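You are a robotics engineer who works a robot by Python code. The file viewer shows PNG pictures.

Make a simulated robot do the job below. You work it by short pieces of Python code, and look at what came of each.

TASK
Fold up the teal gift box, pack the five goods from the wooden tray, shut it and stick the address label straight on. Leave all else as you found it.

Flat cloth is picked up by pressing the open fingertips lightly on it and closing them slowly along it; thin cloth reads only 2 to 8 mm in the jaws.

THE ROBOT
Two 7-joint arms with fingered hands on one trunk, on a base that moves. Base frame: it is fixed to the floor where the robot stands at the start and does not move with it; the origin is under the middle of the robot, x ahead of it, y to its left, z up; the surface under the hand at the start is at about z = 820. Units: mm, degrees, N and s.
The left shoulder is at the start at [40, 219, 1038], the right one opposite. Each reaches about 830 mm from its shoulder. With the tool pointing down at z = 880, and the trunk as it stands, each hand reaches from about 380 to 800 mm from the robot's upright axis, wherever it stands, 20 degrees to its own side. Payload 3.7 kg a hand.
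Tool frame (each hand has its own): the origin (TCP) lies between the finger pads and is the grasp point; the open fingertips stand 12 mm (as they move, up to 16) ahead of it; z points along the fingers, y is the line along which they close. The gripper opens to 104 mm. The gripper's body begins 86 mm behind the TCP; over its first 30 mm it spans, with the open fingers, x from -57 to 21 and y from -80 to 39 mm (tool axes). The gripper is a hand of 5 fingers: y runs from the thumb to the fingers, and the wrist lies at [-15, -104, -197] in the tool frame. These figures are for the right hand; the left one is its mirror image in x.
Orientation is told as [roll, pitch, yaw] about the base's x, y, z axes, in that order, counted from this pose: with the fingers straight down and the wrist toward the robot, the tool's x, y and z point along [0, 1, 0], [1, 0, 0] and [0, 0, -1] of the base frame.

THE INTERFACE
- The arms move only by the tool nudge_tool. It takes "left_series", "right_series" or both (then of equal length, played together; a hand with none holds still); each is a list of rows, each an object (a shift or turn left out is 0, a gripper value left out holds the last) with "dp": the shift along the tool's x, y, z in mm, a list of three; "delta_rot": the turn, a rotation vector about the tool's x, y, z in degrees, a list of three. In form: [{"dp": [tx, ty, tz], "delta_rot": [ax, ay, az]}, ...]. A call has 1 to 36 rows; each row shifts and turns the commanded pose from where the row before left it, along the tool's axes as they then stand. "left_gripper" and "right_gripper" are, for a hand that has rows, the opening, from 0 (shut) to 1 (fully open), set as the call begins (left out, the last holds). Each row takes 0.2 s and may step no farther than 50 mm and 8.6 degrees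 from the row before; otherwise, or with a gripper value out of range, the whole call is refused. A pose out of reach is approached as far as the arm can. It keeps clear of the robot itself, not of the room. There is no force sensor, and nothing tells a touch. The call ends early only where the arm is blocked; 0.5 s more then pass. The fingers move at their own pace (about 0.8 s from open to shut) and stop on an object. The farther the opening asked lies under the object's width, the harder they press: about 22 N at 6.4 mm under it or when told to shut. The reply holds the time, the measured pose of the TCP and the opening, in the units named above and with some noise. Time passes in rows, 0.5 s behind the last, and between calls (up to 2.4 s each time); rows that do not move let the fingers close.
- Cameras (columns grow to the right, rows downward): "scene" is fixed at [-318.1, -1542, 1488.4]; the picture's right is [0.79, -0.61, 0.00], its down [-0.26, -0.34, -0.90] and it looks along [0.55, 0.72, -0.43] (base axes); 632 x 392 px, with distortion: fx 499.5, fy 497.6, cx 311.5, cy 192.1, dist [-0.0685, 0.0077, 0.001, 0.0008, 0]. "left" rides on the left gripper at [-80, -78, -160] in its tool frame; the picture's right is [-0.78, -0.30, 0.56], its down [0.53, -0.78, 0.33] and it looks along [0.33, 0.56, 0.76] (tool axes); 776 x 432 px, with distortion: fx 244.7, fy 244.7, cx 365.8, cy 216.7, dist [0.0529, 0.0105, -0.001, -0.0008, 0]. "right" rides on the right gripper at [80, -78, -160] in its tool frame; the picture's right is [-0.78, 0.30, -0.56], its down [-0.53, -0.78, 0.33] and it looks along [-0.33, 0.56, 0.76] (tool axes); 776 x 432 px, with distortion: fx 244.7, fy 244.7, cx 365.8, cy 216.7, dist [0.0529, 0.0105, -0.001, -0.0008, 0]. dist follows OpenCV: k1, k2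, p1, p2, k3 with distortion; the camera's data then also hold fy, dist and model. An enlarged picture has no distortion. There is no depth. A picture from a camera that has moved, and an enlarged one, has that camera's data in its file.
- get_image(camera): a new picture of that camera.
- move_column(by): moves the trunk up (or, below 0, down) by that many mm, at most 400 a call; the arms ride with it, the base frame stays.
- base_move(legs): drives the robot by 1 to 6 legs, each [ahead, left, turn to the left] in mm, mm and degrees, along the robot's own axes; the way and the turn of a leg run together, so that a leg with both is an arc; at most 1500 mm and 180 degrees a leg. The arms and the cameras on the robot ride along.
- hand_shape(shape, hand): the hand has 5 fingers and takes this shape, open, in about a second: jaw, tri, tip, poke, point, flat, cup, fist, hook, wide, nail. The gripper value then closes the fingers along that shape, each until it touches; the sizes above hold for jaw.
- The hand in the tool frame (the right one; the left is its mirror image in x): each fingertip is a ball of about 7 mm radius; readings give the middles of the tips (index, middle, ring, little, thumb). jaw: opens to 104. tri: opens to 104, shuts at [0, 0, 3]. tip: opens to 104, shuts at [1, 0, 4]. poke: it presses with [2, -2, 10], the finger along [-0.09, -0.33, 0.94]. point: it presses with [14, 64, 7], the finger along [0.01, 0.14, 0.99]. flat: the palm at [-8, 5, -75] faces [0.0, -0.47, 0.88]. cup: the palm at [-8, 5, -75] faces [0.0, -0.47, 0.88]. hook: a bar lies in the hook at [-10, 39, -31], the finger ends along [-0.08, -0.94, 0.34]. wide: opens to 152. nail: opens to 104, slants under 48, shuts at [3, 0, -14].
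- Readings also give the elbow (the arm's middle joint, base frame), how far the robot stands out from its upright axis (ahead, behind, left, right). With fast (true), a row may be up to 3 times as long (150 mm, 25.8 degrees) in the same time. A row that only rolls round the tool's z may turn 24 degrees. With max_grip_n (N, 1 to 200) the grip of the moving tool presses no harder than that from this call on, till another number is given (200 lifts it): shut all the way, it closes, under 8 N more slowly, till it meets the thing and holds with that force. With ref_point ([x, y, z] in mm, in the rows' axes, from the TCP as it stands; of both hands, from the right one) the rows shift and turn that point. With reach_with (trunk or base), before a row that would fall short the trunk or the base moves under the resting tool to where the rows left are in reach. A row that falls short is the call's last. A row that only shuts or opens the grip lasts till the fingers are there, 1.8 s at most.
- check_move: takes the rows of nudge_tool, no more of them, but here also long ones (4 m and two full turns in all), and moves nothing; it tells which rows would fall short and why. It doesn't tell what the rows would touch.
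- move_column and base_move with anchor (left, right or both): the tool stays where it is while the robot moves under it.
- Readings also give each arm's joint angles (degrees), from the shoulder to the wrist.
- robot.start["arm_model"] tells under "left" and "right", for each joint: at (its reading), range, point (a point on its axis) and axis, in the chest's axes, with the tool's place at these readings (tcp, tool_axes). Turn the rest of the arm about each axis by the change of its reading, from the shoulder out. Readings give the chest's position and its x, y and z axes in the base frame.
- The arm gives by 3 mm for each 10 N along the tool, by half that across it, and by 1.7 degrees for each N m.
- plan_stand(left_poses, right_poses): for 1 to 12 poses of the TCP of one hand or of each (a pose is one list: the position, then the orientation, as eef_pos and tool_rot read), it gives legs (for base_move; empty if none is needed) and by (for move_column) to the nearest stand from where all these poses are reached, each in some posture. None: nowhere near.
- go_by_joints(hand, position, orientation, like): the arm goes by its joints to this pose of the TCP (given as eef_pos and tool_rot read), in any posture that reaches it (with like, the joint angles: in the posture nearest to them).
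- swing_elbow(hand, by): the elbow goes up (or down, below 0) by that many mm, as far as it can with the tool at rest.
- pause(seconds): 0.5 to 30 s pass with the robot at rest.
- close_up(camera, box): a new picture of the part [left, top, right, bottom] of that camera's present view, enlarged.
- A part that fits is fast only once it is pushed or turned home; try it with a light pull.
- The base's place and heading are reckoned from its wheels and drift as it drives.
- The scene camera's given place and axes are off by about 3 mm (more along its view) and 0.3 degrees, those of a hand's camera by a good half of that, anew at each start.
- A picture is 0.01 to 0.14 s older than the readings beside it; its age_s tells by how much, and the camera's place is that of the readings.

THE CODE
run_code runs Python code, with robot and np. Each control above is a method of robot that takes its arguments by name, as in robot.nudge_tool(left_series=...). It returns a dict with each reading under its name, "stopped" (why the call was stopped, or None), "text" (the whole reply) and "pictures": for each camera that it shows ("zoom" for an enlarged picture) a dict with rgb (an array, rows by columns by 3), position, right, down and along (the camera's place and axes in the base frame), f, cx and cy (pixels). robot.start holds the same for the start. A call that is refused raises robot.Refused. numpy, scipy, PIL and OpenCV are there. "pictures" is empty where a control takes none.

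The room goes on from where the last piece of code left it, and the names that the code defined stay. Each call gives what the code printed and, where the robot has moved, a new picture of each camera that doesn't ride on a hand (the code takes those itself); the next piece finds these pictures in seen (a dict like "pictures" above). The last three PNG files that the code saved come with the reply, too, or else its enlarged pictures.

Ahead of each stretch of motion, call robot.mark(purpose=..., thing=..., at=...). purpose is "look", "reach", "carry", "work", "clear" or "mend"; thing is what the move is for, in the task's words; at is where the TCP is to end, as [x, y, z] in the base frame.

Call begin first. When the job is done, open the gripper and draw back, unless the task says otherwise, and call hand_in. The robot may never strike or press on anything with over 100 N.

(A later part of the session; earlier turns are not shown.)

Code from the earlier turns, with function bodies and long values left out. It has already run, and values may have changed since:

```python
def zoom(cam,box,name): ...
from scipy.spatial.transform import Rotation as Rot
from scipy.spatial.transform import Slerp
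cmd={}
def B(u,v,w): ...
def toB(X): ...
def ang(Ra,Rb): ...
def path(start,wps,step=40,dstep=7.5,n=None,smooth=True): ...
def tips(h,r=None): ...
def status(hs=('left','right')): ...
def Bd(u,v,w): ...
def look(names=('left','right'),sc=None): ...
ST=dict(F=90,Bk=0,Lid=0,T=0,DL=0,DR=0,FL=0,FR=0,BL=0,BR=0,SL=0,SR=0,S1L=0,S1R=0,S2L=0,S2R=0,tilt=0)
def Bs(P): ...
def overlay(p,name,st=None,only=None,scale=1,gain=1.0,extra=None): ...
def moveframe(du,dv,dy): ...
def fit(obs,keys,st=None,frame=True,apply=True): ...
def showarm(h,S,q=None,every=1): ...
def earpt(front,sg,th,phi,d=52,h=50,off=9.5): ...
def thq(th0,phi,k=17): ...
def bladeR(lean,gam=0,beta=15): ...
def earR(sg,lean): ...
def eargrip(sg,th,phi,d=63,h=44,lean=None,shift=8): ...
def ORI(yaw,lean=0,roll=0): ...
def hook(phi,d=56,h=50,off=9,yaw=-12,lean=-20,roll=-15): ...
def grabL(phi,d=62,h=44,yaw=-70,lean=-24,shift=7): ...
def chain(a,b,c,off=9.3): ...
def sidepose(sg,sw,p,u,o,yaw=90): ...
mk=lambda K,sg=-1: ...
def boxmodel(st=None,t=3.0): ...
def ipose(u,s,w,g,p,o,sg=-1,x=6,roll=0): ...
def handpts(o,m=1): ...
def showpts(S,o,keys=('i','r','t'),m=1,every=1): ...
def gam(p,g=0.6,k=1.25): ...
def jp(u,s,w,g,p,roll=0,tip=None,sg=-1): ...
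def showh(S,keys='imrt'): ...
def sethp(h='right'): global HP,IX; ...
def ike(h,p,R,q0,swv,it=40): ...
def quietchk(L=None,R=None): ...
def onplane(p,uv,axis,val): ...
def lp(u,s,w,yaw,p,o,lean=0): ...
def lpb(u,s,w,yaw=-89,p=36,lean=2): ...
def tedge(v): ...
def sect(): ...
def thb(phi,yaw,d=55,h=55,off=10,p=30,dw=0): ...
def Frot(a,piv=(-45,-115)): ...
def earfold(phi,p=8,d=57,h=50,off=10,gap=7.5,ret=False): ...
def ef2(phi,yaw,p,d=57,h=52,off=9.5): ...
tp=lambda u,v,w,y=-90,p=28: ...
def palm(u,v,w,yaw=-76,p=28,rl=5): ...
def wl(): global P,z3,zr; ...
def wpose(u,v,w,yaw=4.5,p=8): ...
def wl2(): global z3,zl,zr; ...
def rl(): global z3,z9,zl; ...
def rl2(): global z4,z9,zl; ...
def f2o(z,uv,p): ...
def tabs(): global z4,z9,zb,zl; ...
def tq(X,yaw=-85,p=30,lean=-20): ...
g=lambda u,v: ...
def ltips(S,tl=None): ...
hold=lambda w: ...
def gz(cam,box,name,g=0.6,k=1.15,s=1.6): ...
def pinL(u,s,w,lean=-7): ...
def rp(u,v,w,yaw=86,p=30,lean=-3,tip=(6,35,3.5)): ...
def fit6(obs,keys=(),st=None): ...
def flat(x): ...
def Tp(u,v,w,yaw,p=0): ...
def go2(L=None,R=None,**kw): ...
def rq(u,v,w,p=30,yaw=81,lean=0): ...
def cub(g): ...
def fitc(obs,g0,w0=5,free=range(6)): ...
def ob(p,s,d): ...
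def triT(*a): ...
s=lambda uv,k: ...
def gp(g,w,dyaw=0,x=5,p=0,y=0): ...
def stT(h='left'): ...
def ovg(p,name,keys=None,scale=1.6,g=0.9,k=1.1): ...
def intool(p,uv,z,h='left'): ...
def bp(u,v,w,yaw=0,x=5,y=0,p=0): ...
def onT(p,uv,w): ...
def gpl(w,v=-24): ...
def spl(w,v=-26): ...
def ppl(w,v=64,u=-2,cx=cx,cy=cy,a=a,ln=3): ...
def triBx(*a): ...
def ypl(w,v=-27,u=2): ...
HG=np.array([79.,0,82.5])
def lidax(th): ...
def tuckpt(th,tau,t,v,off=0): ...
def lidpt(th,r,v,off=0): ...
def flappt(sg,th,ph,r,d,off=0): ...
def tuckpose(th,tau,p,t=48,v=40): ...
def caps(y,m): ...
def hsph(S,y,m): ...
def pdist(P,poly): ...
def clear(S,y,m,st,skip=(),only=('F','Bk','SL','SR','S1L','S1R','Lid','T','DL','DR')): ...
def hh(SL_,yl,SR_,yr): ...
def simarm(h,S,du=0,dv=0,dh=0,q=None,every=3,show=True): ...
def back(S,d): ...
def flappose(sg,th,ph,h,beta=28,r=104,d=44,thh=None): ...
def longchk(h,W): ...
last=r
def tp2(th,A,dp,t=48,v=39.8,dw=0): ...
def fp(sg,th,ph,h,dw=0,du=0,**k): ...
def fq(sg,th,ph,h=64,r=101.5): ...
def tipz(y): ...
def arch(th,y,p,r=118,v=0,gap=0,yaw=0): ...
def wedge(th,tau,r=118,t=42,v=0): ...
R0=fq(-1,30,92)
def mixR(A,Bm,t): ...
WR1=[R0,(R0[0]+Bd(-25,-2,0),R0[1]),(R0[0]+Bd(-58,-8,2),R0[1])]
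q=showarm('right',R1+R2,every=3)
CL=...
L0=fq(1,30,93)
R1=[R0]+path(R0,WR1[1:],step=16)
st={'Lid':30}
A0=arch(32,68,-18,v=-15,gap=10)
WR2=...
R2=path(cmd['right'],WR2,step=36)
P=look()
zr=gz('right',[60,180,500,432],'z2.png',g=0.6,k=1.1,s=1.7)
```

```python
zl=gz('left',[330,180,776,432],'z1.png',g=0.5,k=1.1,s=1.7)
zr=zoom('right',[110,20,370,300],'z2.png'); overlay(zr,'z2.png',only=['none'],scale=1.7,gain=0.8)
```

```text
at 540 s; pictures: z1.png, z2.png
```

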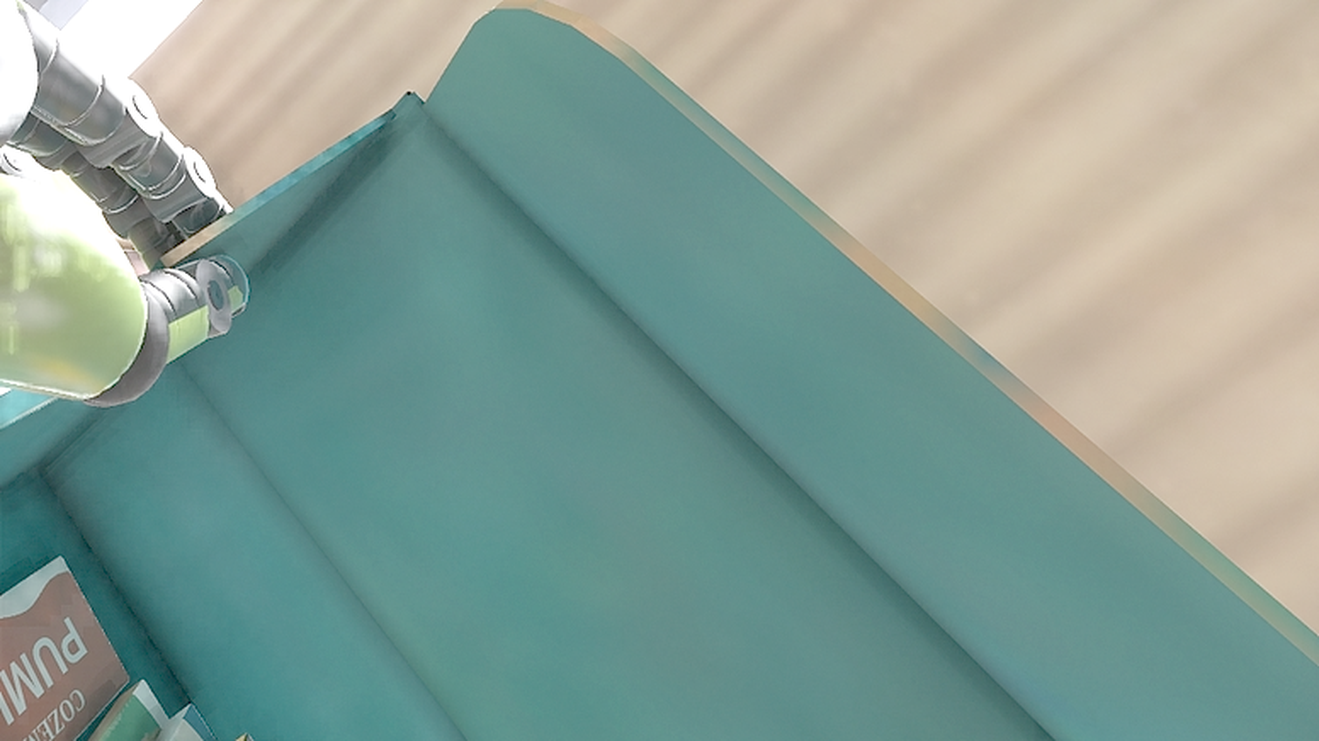

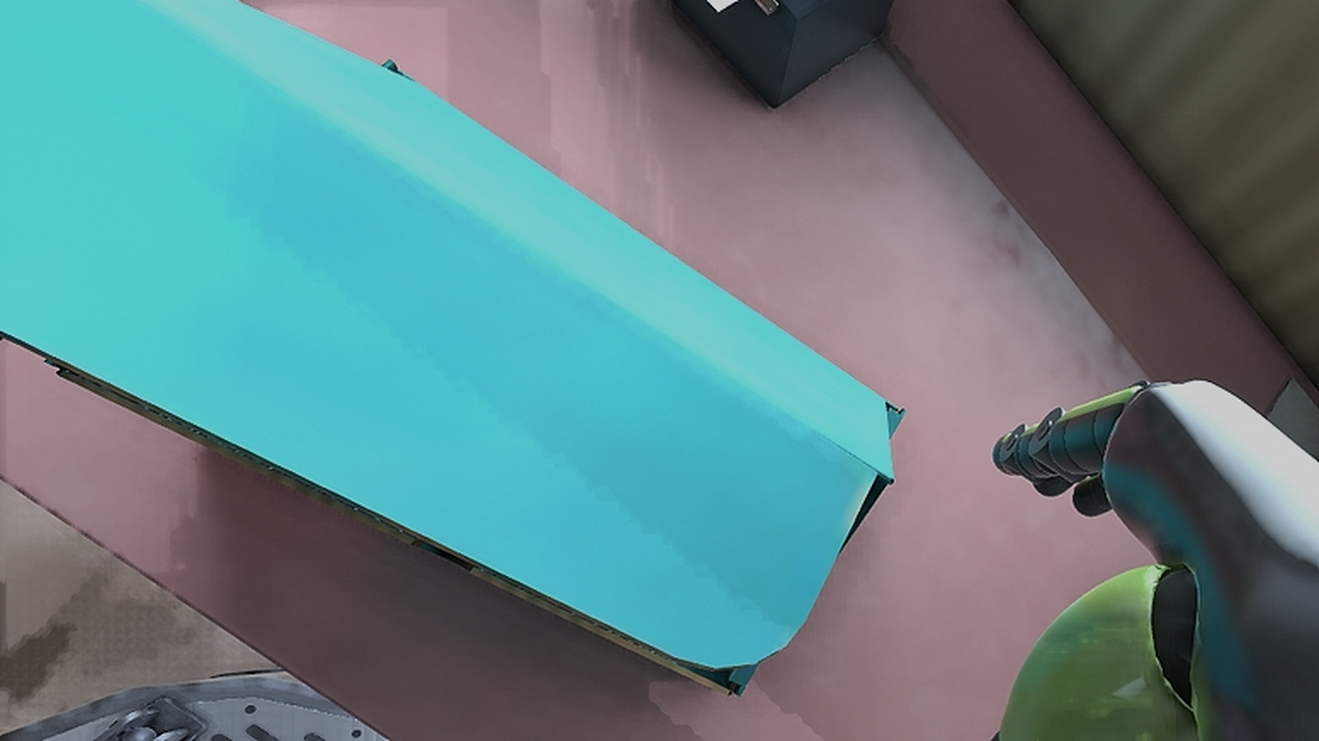

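```python
k=1.7
oR=[(zr,s((392,63),k),'SL',2),(zr,s((902,411),k),'SR',2),(zr,s((739,692),k),'SR',1),(zr,s((58,372),k),'F',5),(zr,s((416,541),k),'F',4),(zr,s((472,572),k),'F',2),(zr,s((879,474),k),'T',0),(zr,s((806,620),k),'T',1),(zr,s((678,660),k),'T',3)]
oL=[(zl,s((425,103),k),'T',7),(zl,s((475,24),k),'T',6),(zl,s((627,66),k),'T',4),(zl,s((168,267),k),'DL',5)]
fit(oR,['Lid','T'],apply=False); fit(oR+oL,['Lid','T'],apply=False); fit(oL,['Lid','T'],frame=False,apply=False)
```

```text
frame [ 1.7 -6.4 -0.9] {'Lid': np.float64(30.2), 'T': np.float64(41.7)} res mm [ 0.  -0.4 -0.5 -2.1 -2.   0.7 -0.6 -0.5 -1.4 -0.4 -0.1 -1.5  1.7 -0.2  0.5  2.7  3.6  1.4]
frame [ 1.6 -5.6 -0.8] {'Lid': np.float64(30.5), 'T': np.float64(39.8)} res mm [-1.1 -0.9 -1.2 -2.8 -2.5  0.3 -1.6 -0.7 -2.1 -0.7 -0.8 -1.8  0.6 -0.1  0.1  2.5  3.1  1.1  0.1  2.4  1.6  0.1 -1.8 -1.   5.3  5.1]
frame [-0. -0.  0.] {'Lid': np.float64(30.1), 'T': np.float64(40.7)} res mm [-3.6 -2.2 -1.8 -3.8 -5.1 -4.5  1.9  0.9]
at 540 s; pictures: none, as the robot has not moved
```

```python
moveframe(1.2,-5,-0.8); ST.update({'Lid':30.5,'T':41})
W=[arch(30.5,67.5,-18,v=-90,gap=13,r=124),arch(30.5,67.5,-18,v=-25,gap=7,r=119),arch(30.5,67.5,-18,v=-12,gap=0,r=117)]
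R=path(cmd['right'],W,step=28)
for S in R: print(toB(S[0]).round(),clear(S,67.5,1,{}))
go2(None,R)
status(('left',))
t=tips('right'); er,en=lidax(30.5); print([( round(float((x-HG)@er)),round(float(-(x-HG)@en),1)) for x in t])
zs=gz('scene',[185,80,305,230],'z3.png',g=0.6,k=1.1,s=1.8)
zr=gz('right',[200,100,560,432],'z2.png',g=0.9,k=1.0,s=1.7)
```

```text
[ -31. -131.  224.] [(14, 'DR', 'f'), (14, 'Lid', 'f'), (27, 'T', 'f')]
[ -30. -107.  222.] [(11, 'DR', 'f'), (11, 'Lid', 'f'), (19, 'T', 't')]
[-30. -83. 220.] [(9, 'Lid', 'f'), (12, 'DR', 'f'), (15, 'T', 't')]
[-31. -58. 218.] [(7, 'Lid', 'f'), (16, 'T', 't'), (23, 'DR', 'f')]
[-32. -34. 215.] [(4, 'Lid', 'f'), (16, 'T', 't'), (37, 'DR', 'f')]
[-37. -12. 208.] [(-4, 'Lid', 'f'), (15, 'T', 't'), (53, 'DR', 'f')]
right B [-38.6  -9.2 208.3] err [-1.2  2.8  0.5] rpy [-0.5 17.8 -0.4] aerr 0.6 w 117.9 q [ 88.  18. -79.  82.  71. -88.  50.]
   index [ 25.4  -3.3 189.2] mid [ 26.3 -21.3 188.6] thumb [-102.    -9.1  232.6] | tool [6.3, 66.8, -1.4] [-0.3, -67.8, -3.8]
left B [-17.1 119.6 149.4] err [-1.2  0.8  0.9] rpy [-89.7 -12.6  68.3] aerr 0.5 w 0.7 q [ 25.  18. -66.  99. -68. -92. 166.]
   index [-12.2 121.9 155.6] mid [-11.5 123.2 140.9] thumb [-18.4 109.7 147.8] | tool [-5.2, 5.2, 3.7] [-0.6, -9.8, 2.5]
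[(119, 8.0), (118, 8.4), (121, 11.6), (136, 24.1), (221, -79.8)]
at 541 s; pictures: scene, z3.png, z2.png
```

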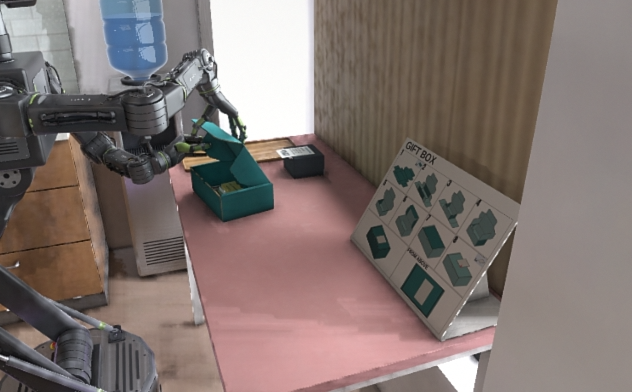

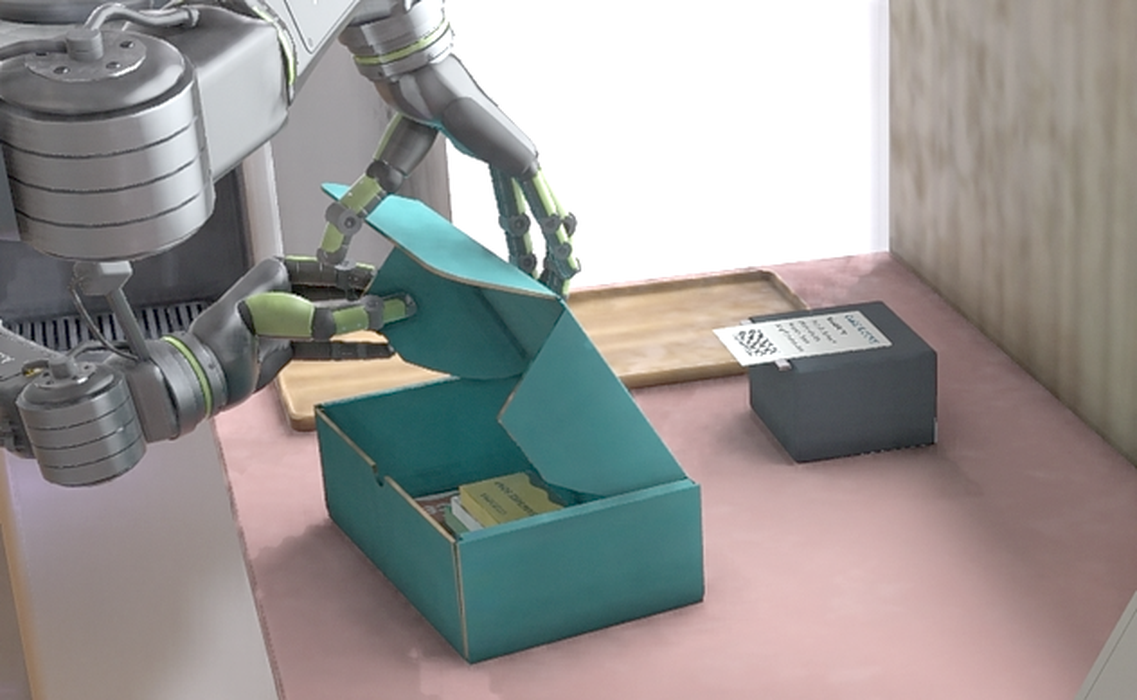

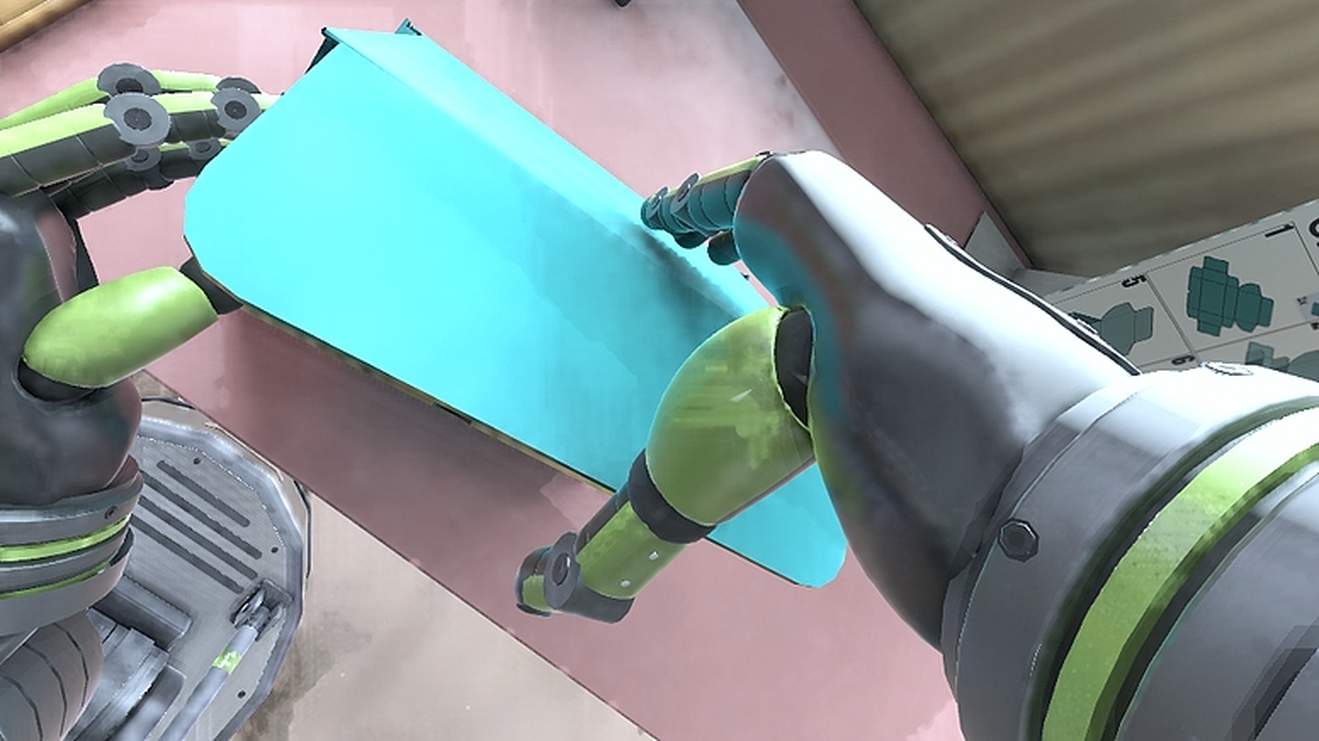

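```python
S=cmd['left']; Rlab=Tp(0,0,0,-45,60)[1]
WLr=[(S[0]+Bd(-25,3,0),S[1]),(S[0]+Bd(-58,10,2),S[1])]
WLo=[(B(-88,160,158),mixR(S[1],Rlab,0.15)),(B(-85,200,170),mixR(S[1],Rlab,0.4))]
L1=[S]+path(S,WLr,step=16); L2=path(L1[-1],WLo,step=25); L=L1+L2
print(len(L1),len(L2),quietchk(L,None),[clear(x,30,-1,{})[0] for x in L])
robot.mark(purpose='clear',thing='left dust flap of the lid',at=[float(x) for x in L[-1][0]])
go2(L,None,lg=0.3)
robot.mark(purpose='work',thing='lid of the teal gift box',at=[float(x) for x in arch(50,67.5,-18,v=-12,r=116)[0]])
R=path(cmd['right'],[arch(a,67.5,-18,v=-12,r=r_) for a,r_ in ((34,116),(38,115),(42,115))],step=6)
go2(None,R)
P=look()
st={'Lid':42}
overlay(P['left'],'ol.png',st=st,scale=1.7,gain=1.6)
zs=gz('scene',[185,80,305,230],'z3.png',g=0.6,k=1.1,s=1.8)
zr=zoom('right',[200,100,560,432],'z2.png'); overlay(zr,'z2.png',st=st,scale=1.7,gain=0.8)
```

```text
5 6 every row is in reach [(11, 'DL', 't'), (14, 'DL', 't'), (15, 'DL', 't'), (21, 'DL', 't'), (31, 'DL', 't'), (38, 'DL', 't'), (46, 'DL', 't'), (54, 'DL', 't'), (62, 'DL', 't'), (65, 'table', 'w'), (68, 'table', 'w')]
left B [-85.7 202.3 170.1] err [-0.7  2.3  0.1] rpy [-81.3 -44.2  43.5] aerr 0.3 w 44.5 q [ 19.  53. -73. 121. -82. -76. 160.]
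   index [-68.9 211.2 194.7] mid [-62.7 221.1 182.2] thumb [-100.   185.6  148. ] | tool [-5.5, 30.3, 4.3] [0.3, -31.0, 2.3]
right B [-55.4  -9.7 196.7] err [0.6 2.3 2.8] rpy [-0.5 17.2 -0.3] aerr 0.9 w 121.9 q [ 86.  20. -79.  88.  70. -87.  53.]
   index [  9.5  -3.9 178.8] mid [  9.7 -21.7 177.7] thumb [-119.1   -9.7  220.4] | tool [6.1, 67.3, -2.2] [-0.3, -67.8, -3.8]
at 547 s; pictures: scene, ol.png, z3.png, z2.png
```

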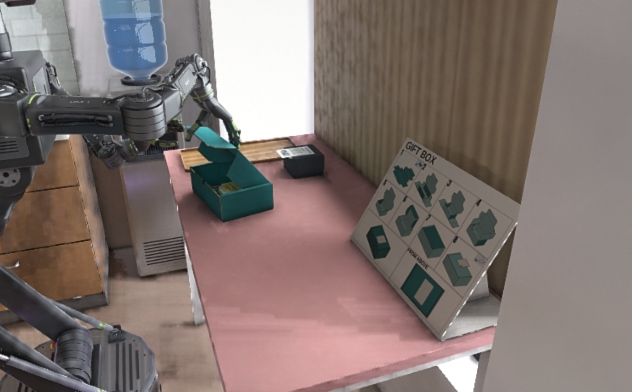

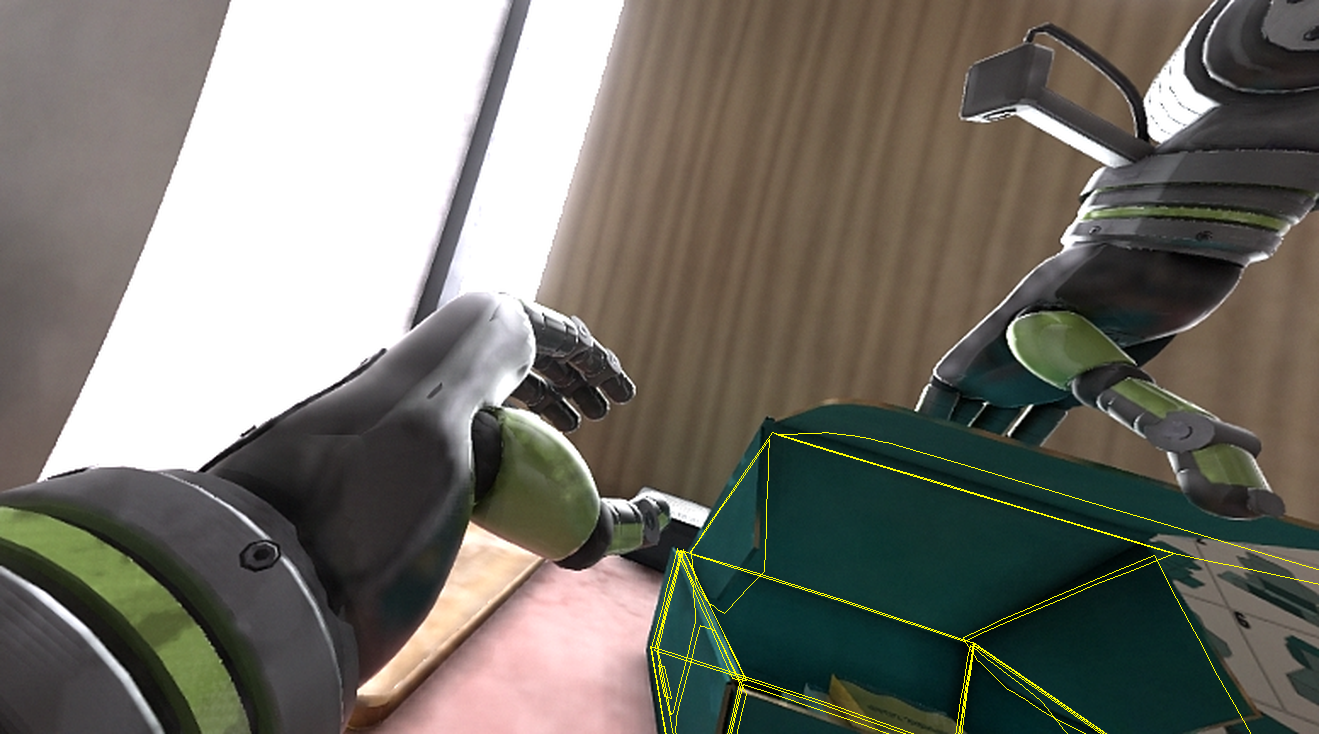

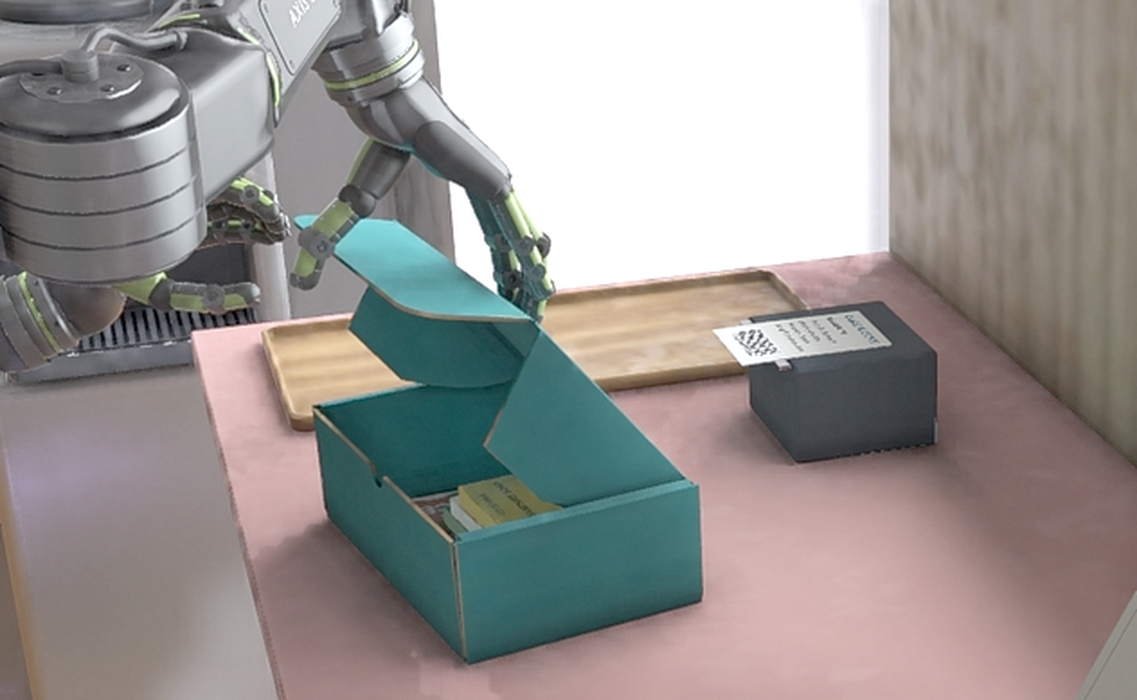

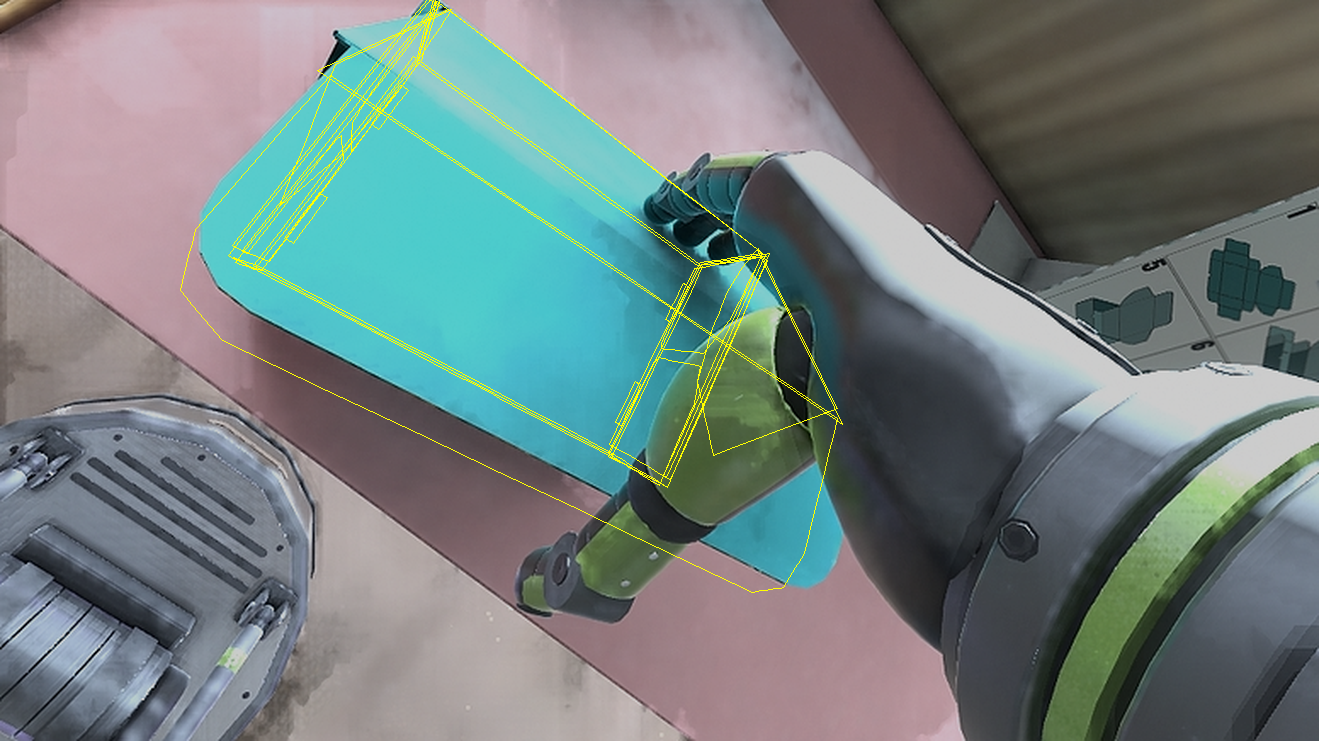

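```python
R=path(cmd['right'],[arch(47,67.5,-20,v=-12,r=115),arch(52,67.5,-22,v=-12,r=115)],step=6)
print(quietchk(None,R)); go2(None,R)
zl=gz('left',[370,190,776,432],'z1.png',g=0.5,k=1.1,s=1.7)
zs=gz('scene',[185,100,285,230],'z3.png',g=0.6,k=1.1,s=1.8)
zr=gz('right',[200,80,560,432],'z2.png',g=1.0,k=0.9,s=1.7)
```

```text
every row is in reach
right B [-69.3 -10.7 186.9] err [-0.1  1.3  2.3] rpy [-0.3 21.7 -0.2] aerr 0.4 w 122.2 q [ 85.  20. -79.  87.  72. -89.  52.]
   index [ -6.9  -5.2 163.9] mid [ -5.9 -22.6 162.8] thumb [-130.9  -10.8  215.5] | tool [5.7, 66.5, -1.7] [-0.3, -67.8, -3.8]
at 548 s; pictures: scene, z1.png, z3.png, z2.png
```

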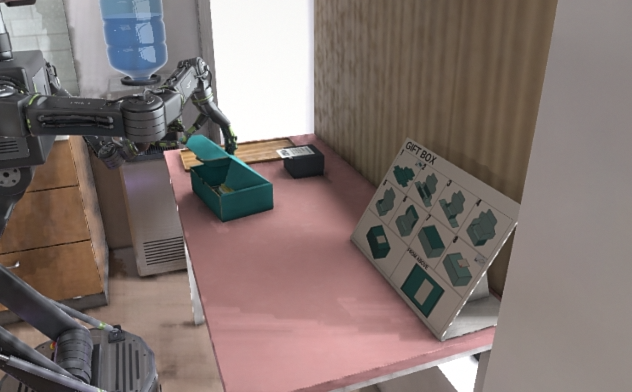

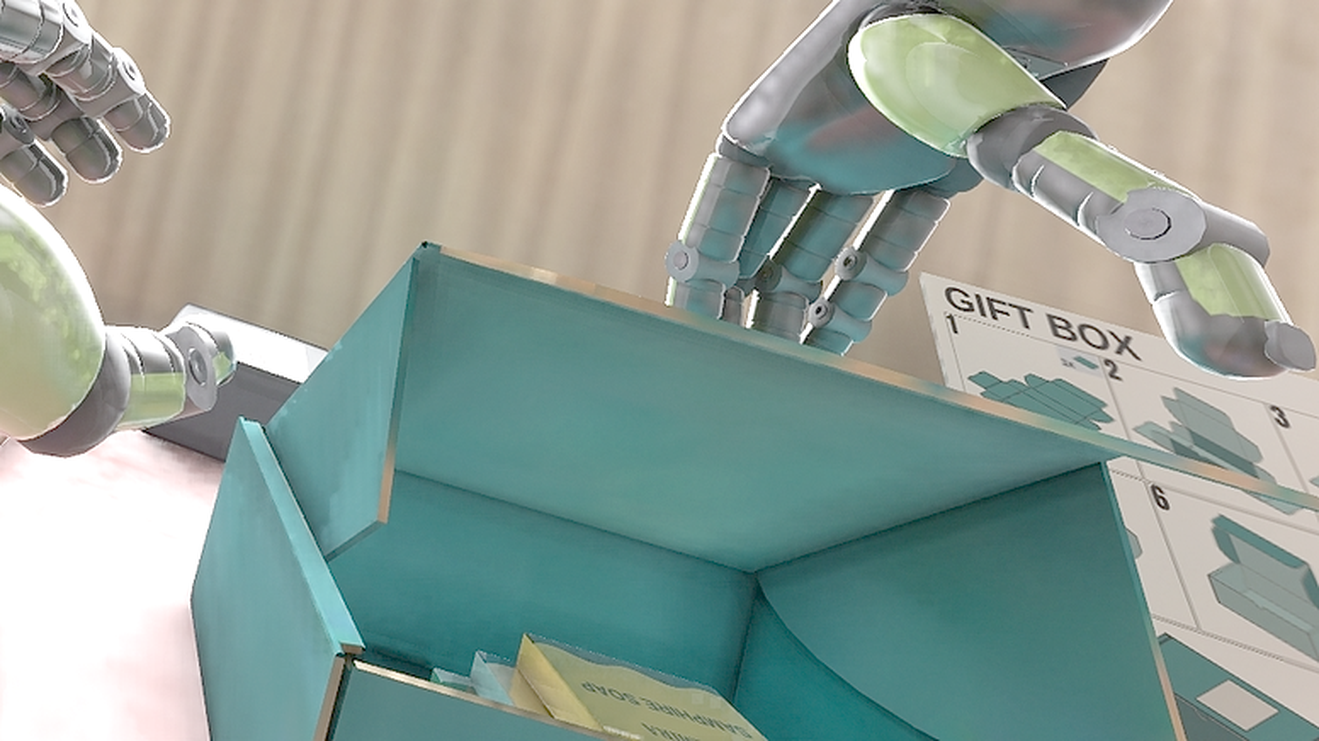

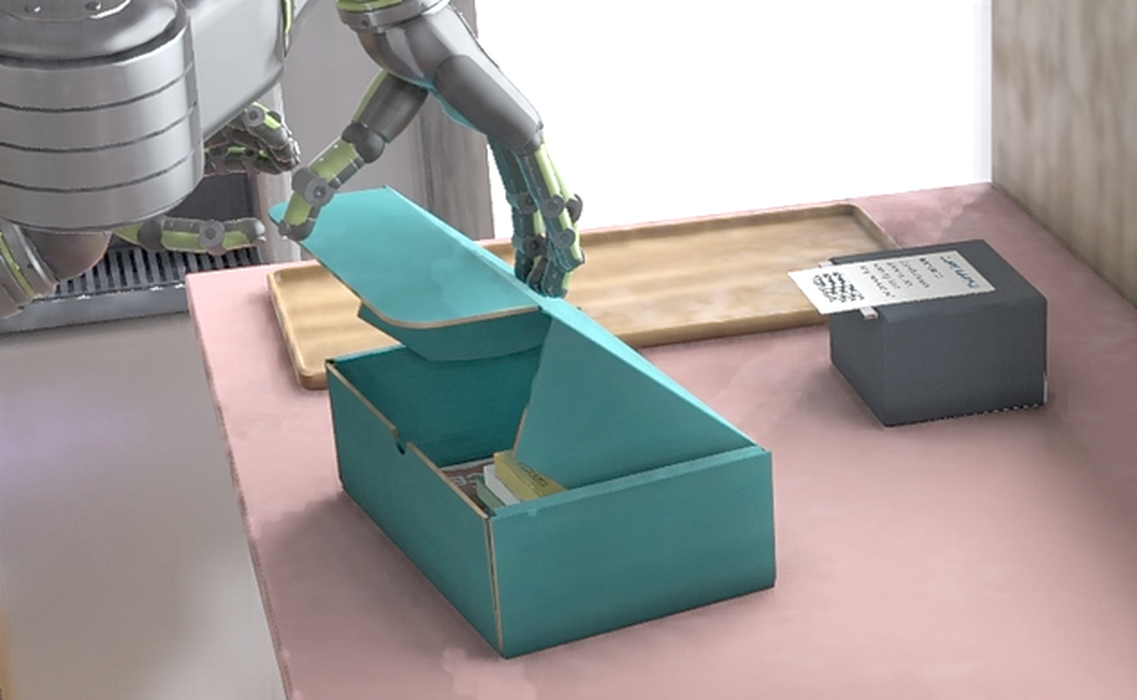

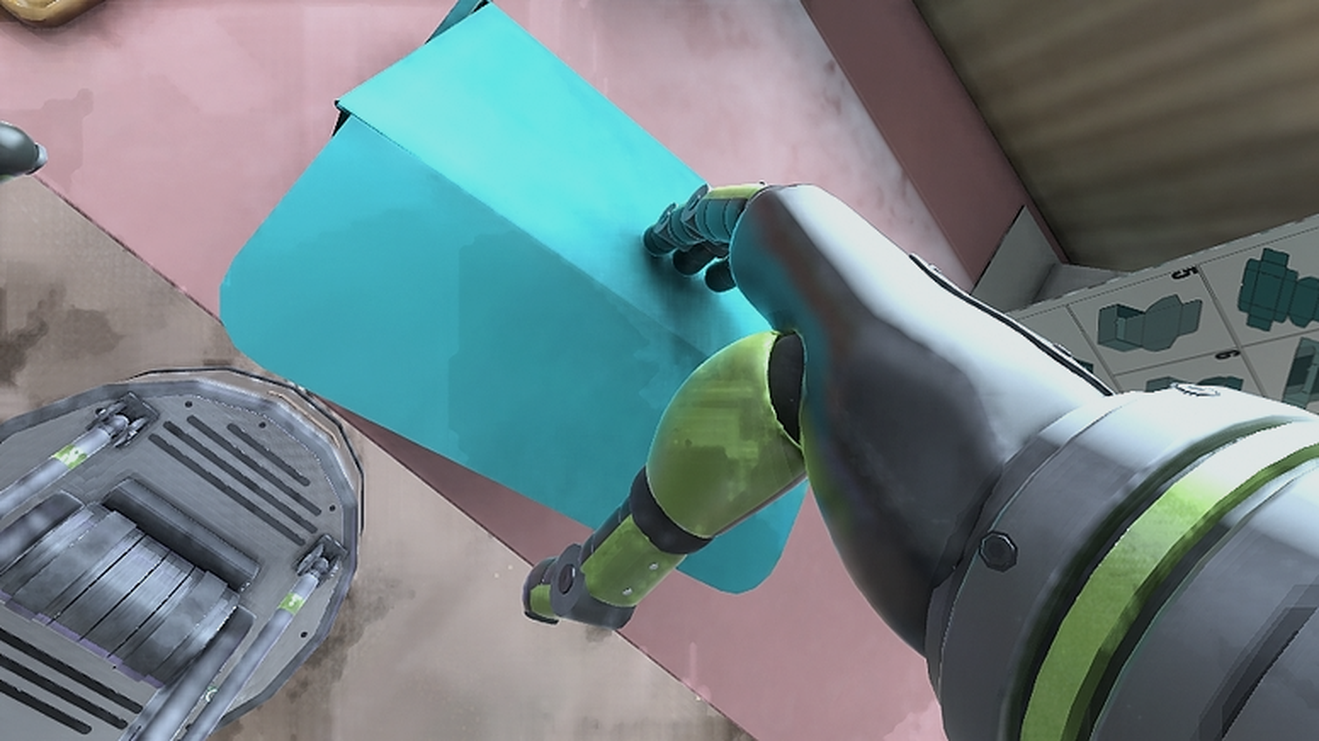

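```python
oL=[(zl,s((424,252),k),'Lid',2),(zl,s((388,521),k),'DL',5),(zl,s((355,660),k),'F',5),(zl,s((191,600),k),'SL',3),(zl,s((243,421),k),'SL',2),(zl,s((755,572),k),'Lid',0)]
oR=[(zr,s((350,114),k),'T',7),(zr,s((234,259),k),'T',6),(zr,s((259,365),k),'T',4),(zr,s((714,589),k),'T',3),(zr,s((781,558),k),'T',1),(zr,s((486,2),k),'Lid',3)]
fit(oL,['Lid'],st={'Lid':48},apply=False); fit(oR,['Lid','T'],st={'Lid':48},frame=False,apply=False); x=fit(oL+oR,['Lid','T'],st={'Lid':48},apply=False)
t=tips('right')
for th_ in (47,48,49):
    er,en=lidax(th_); print(th_,[( round(float((x-HG)@er)),round(float(-(x-HG)@en),1)) for x in t])
```

```text
frame [-6.   3.8 -0.5] {'Lid': np.float64(48.9)} res mm [-0.3 -1.5  0.2  1.3 -0.4  0.8  1.  -0.6  0.3 -1.1 -0.6  0.5]
frame [-0. -0.  0.] {'Lid': np.float64(49.4), 'T': np.float64(38.4)} res mm [-1.2 -0.6 -2.3  0.5 -2.1 -1.7  2.7 -1.2 -2.7 -1.1  1.2 -0. ]
frame [-1.3  0.2 -0.1] {'Lid': np.float64(48.8), 'T': np.float64(39.9)} res mm [ 1.8 -1.1  2.7  0.3  2.3 -0.7  3.6 -2.   2.7 -1.7 -1.9 -1.7 -1.7 -1.1 -2.9  0.3 -2.7 -1.8  2.  -0.8 -3.1 -0.6  0.5  0.7]
47 [(118, 0.9), (117, 0.8), (118, 4.7), (128, 21.7), (244, -45.9)]
48 [(118, 3.0), (117, 2.9), (118, 6.8), (128, 23.9), (245, -41.6)]
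49 [(118, 5.1), (117, 4.9), (118, 8.9), (127, 26.2), (246, -37.3)]
at 548 s; pictures: none, as the robot has not moved
```

```python
ST.update({'Lid':49,'T':40})
robot.mark(purpose='work',thing='lid tuck flap of the teal gift box',at=[float(x) for x in wedge(50,110,v=-12)[0][0]])
def rep(th_=49):
    t=tips('right'); er,en=lidax(th_); print('   r/off',[( round(float((x-HG)@er)),round(float(-(x-HG)@en),1)) for x in t[:3]],'time',last.get('t'))
for y in (59,):
    go2(None,[arch(51,y,-22,v=-12,r=116)],rg=(y-7)/76); rep()
zs=gz('scene',[185,100,285,230],'z3.png',g=0.6,k=1.1,s=1.8)
```

```text
right B [-59.8  -9.9 188.3] err [-0.4  2.1  1.4] rpy [-0.3 22.1 -0.3] aerr 0.3 w 109.0 q [ 86.  19. -79.  84.  73. -89.  51.]
   index [ -5.3  -4.  163.3] mid [ -4.4 -21.4 163. ] thumb [-117.1   -9.4  210.9] | tool [6.2, 59.9, 2.6] [0.2, -61.6, 0.6]
   r/off [(117, 5.7), (116, 6.0), (117, 8.2)] time 548.5
at 548 s; pictures: scene, z3.png
```

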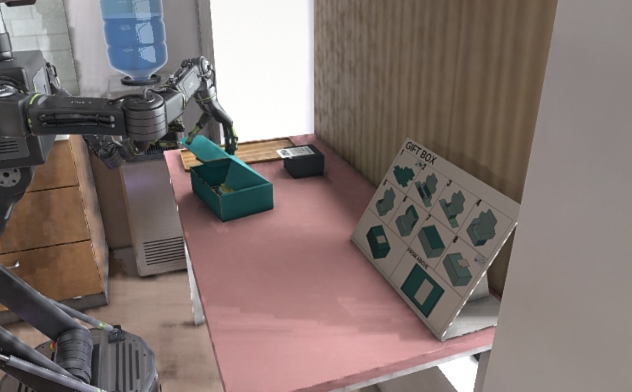

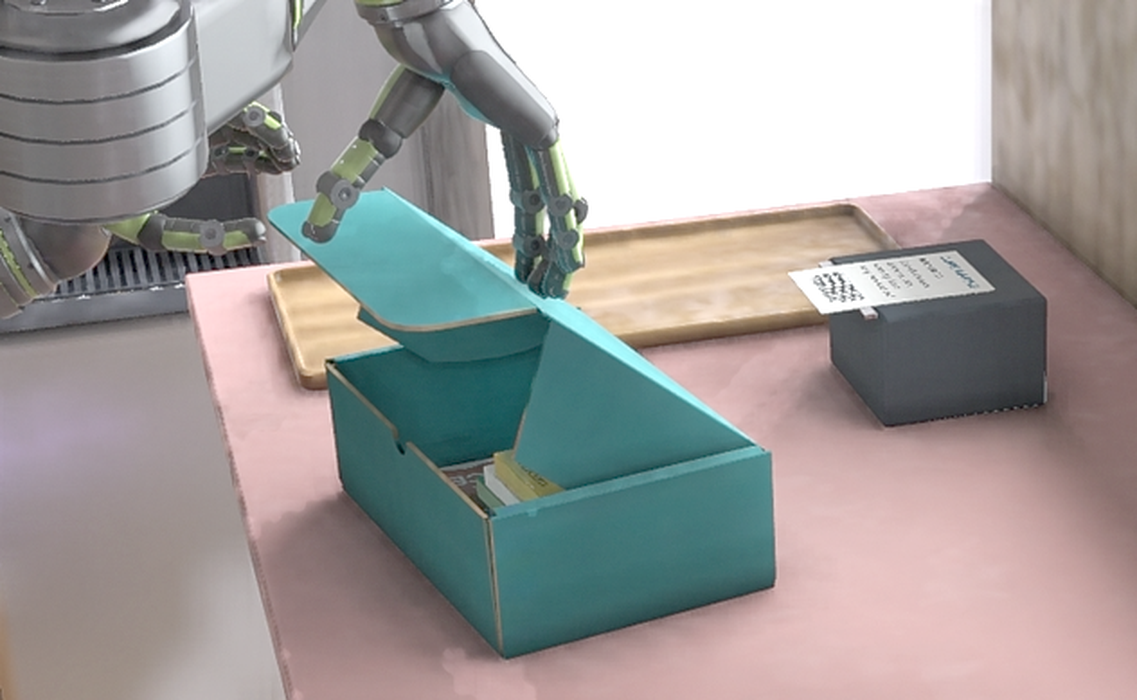

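```python
for y in (50.5,42):
    go2(None,[arch(51,y,-22,v=-12,r=116)],rg=(y-8)/76); rep()
zs=gz('scene',[185,100,285,230],'z3.png',g=0.6,k=1.1,s=1.8)
zl=zoom('left',[370,190,776,432],'z1.png'); overlay(zl,'z1.png',st={'Lid':50},scale=1.7,gain=2.2)
```

```text
right B [-49.2 -11.2 185. ] err [2.1 0.8 0.7] rpy [-0.3 22.1 -0.4] aerr 0.4 w 79.4 q [ 85.  18. -79.  82.  72. -89.  49.]
   index [-15.3  -5.9 164.6] mid [-10.6 -21.7 164.5] thumb [-74.1  -9.9 189.1] | tool [5.5, 39.0, 6.1] [1.1, -24.6, 5.6]
   r/off [(125, 0.1), (121, 3.1), (115, 9.9)] time 549.2
right B [-43.9  -9.9 181.7] err [-0.5  2.1  0.6] rpy [-0.4 21.9 -0.3] aerr 0.4 w 64.3 q [ 85.  17. -79.  79.  72. -88.  48.]
   index [ -9.4  -3.7 163.5] mid [ -6.5 -21.  162.5] thumb [-79.3 -10.5 191.2] | tool [6.4, 38.8, 4.0] [-0.7, -36.4, 4.4]
   r/off [(120, 3.1), (117, 4.3), (119, 7.6)] time 550.1
at 550 s; pictures: scene, z3.png, z1.png
```

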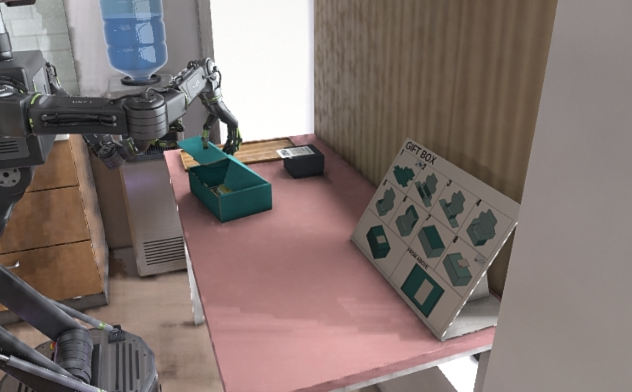

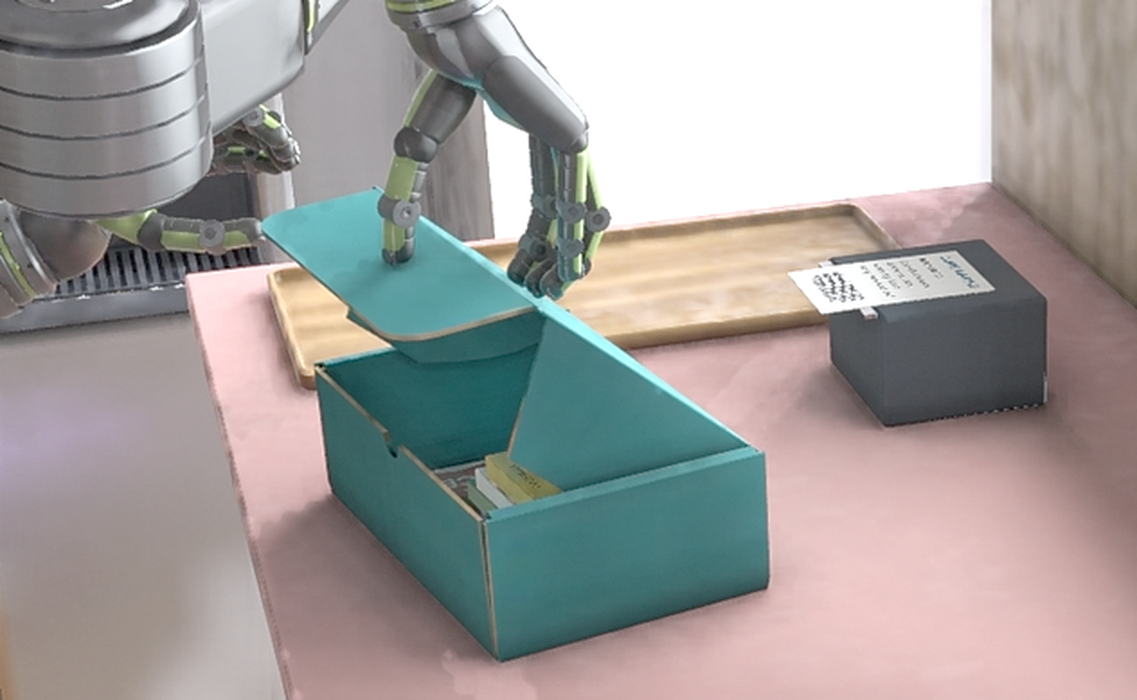

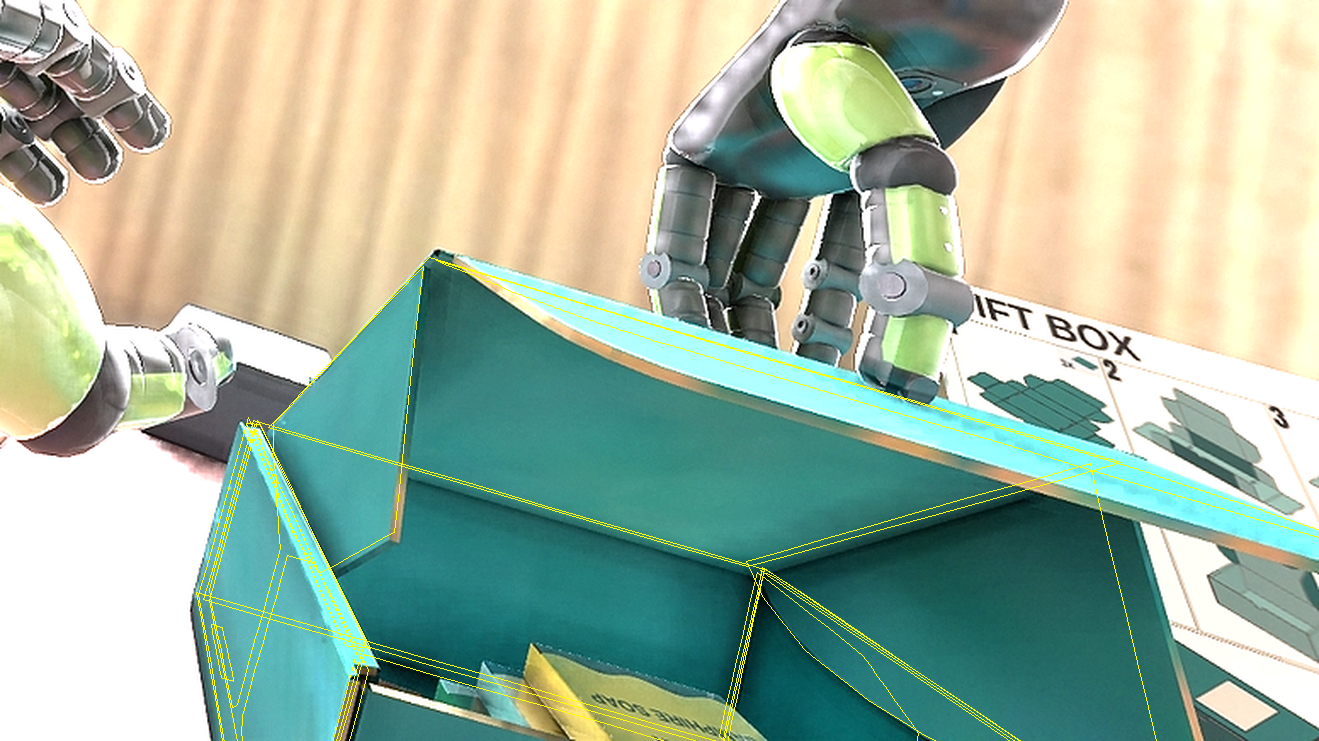

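```python
r=robot.get_image(camera='right'); print(r['text'][:600]); print([k_ for k_ in r.keys()])
zl=gz('left',[370,190,776,432],'z1.png',g=0.5,k=1.1,s=1.7)
zr=gz('right',[180,60,560,432],'z2.png',g=1.0,k=0.9,s=1.7)
```

```text
taken
['stopped', 'text', 'taken', 'pictures']
at 550 s; pictures: z1.png, z2.png
```

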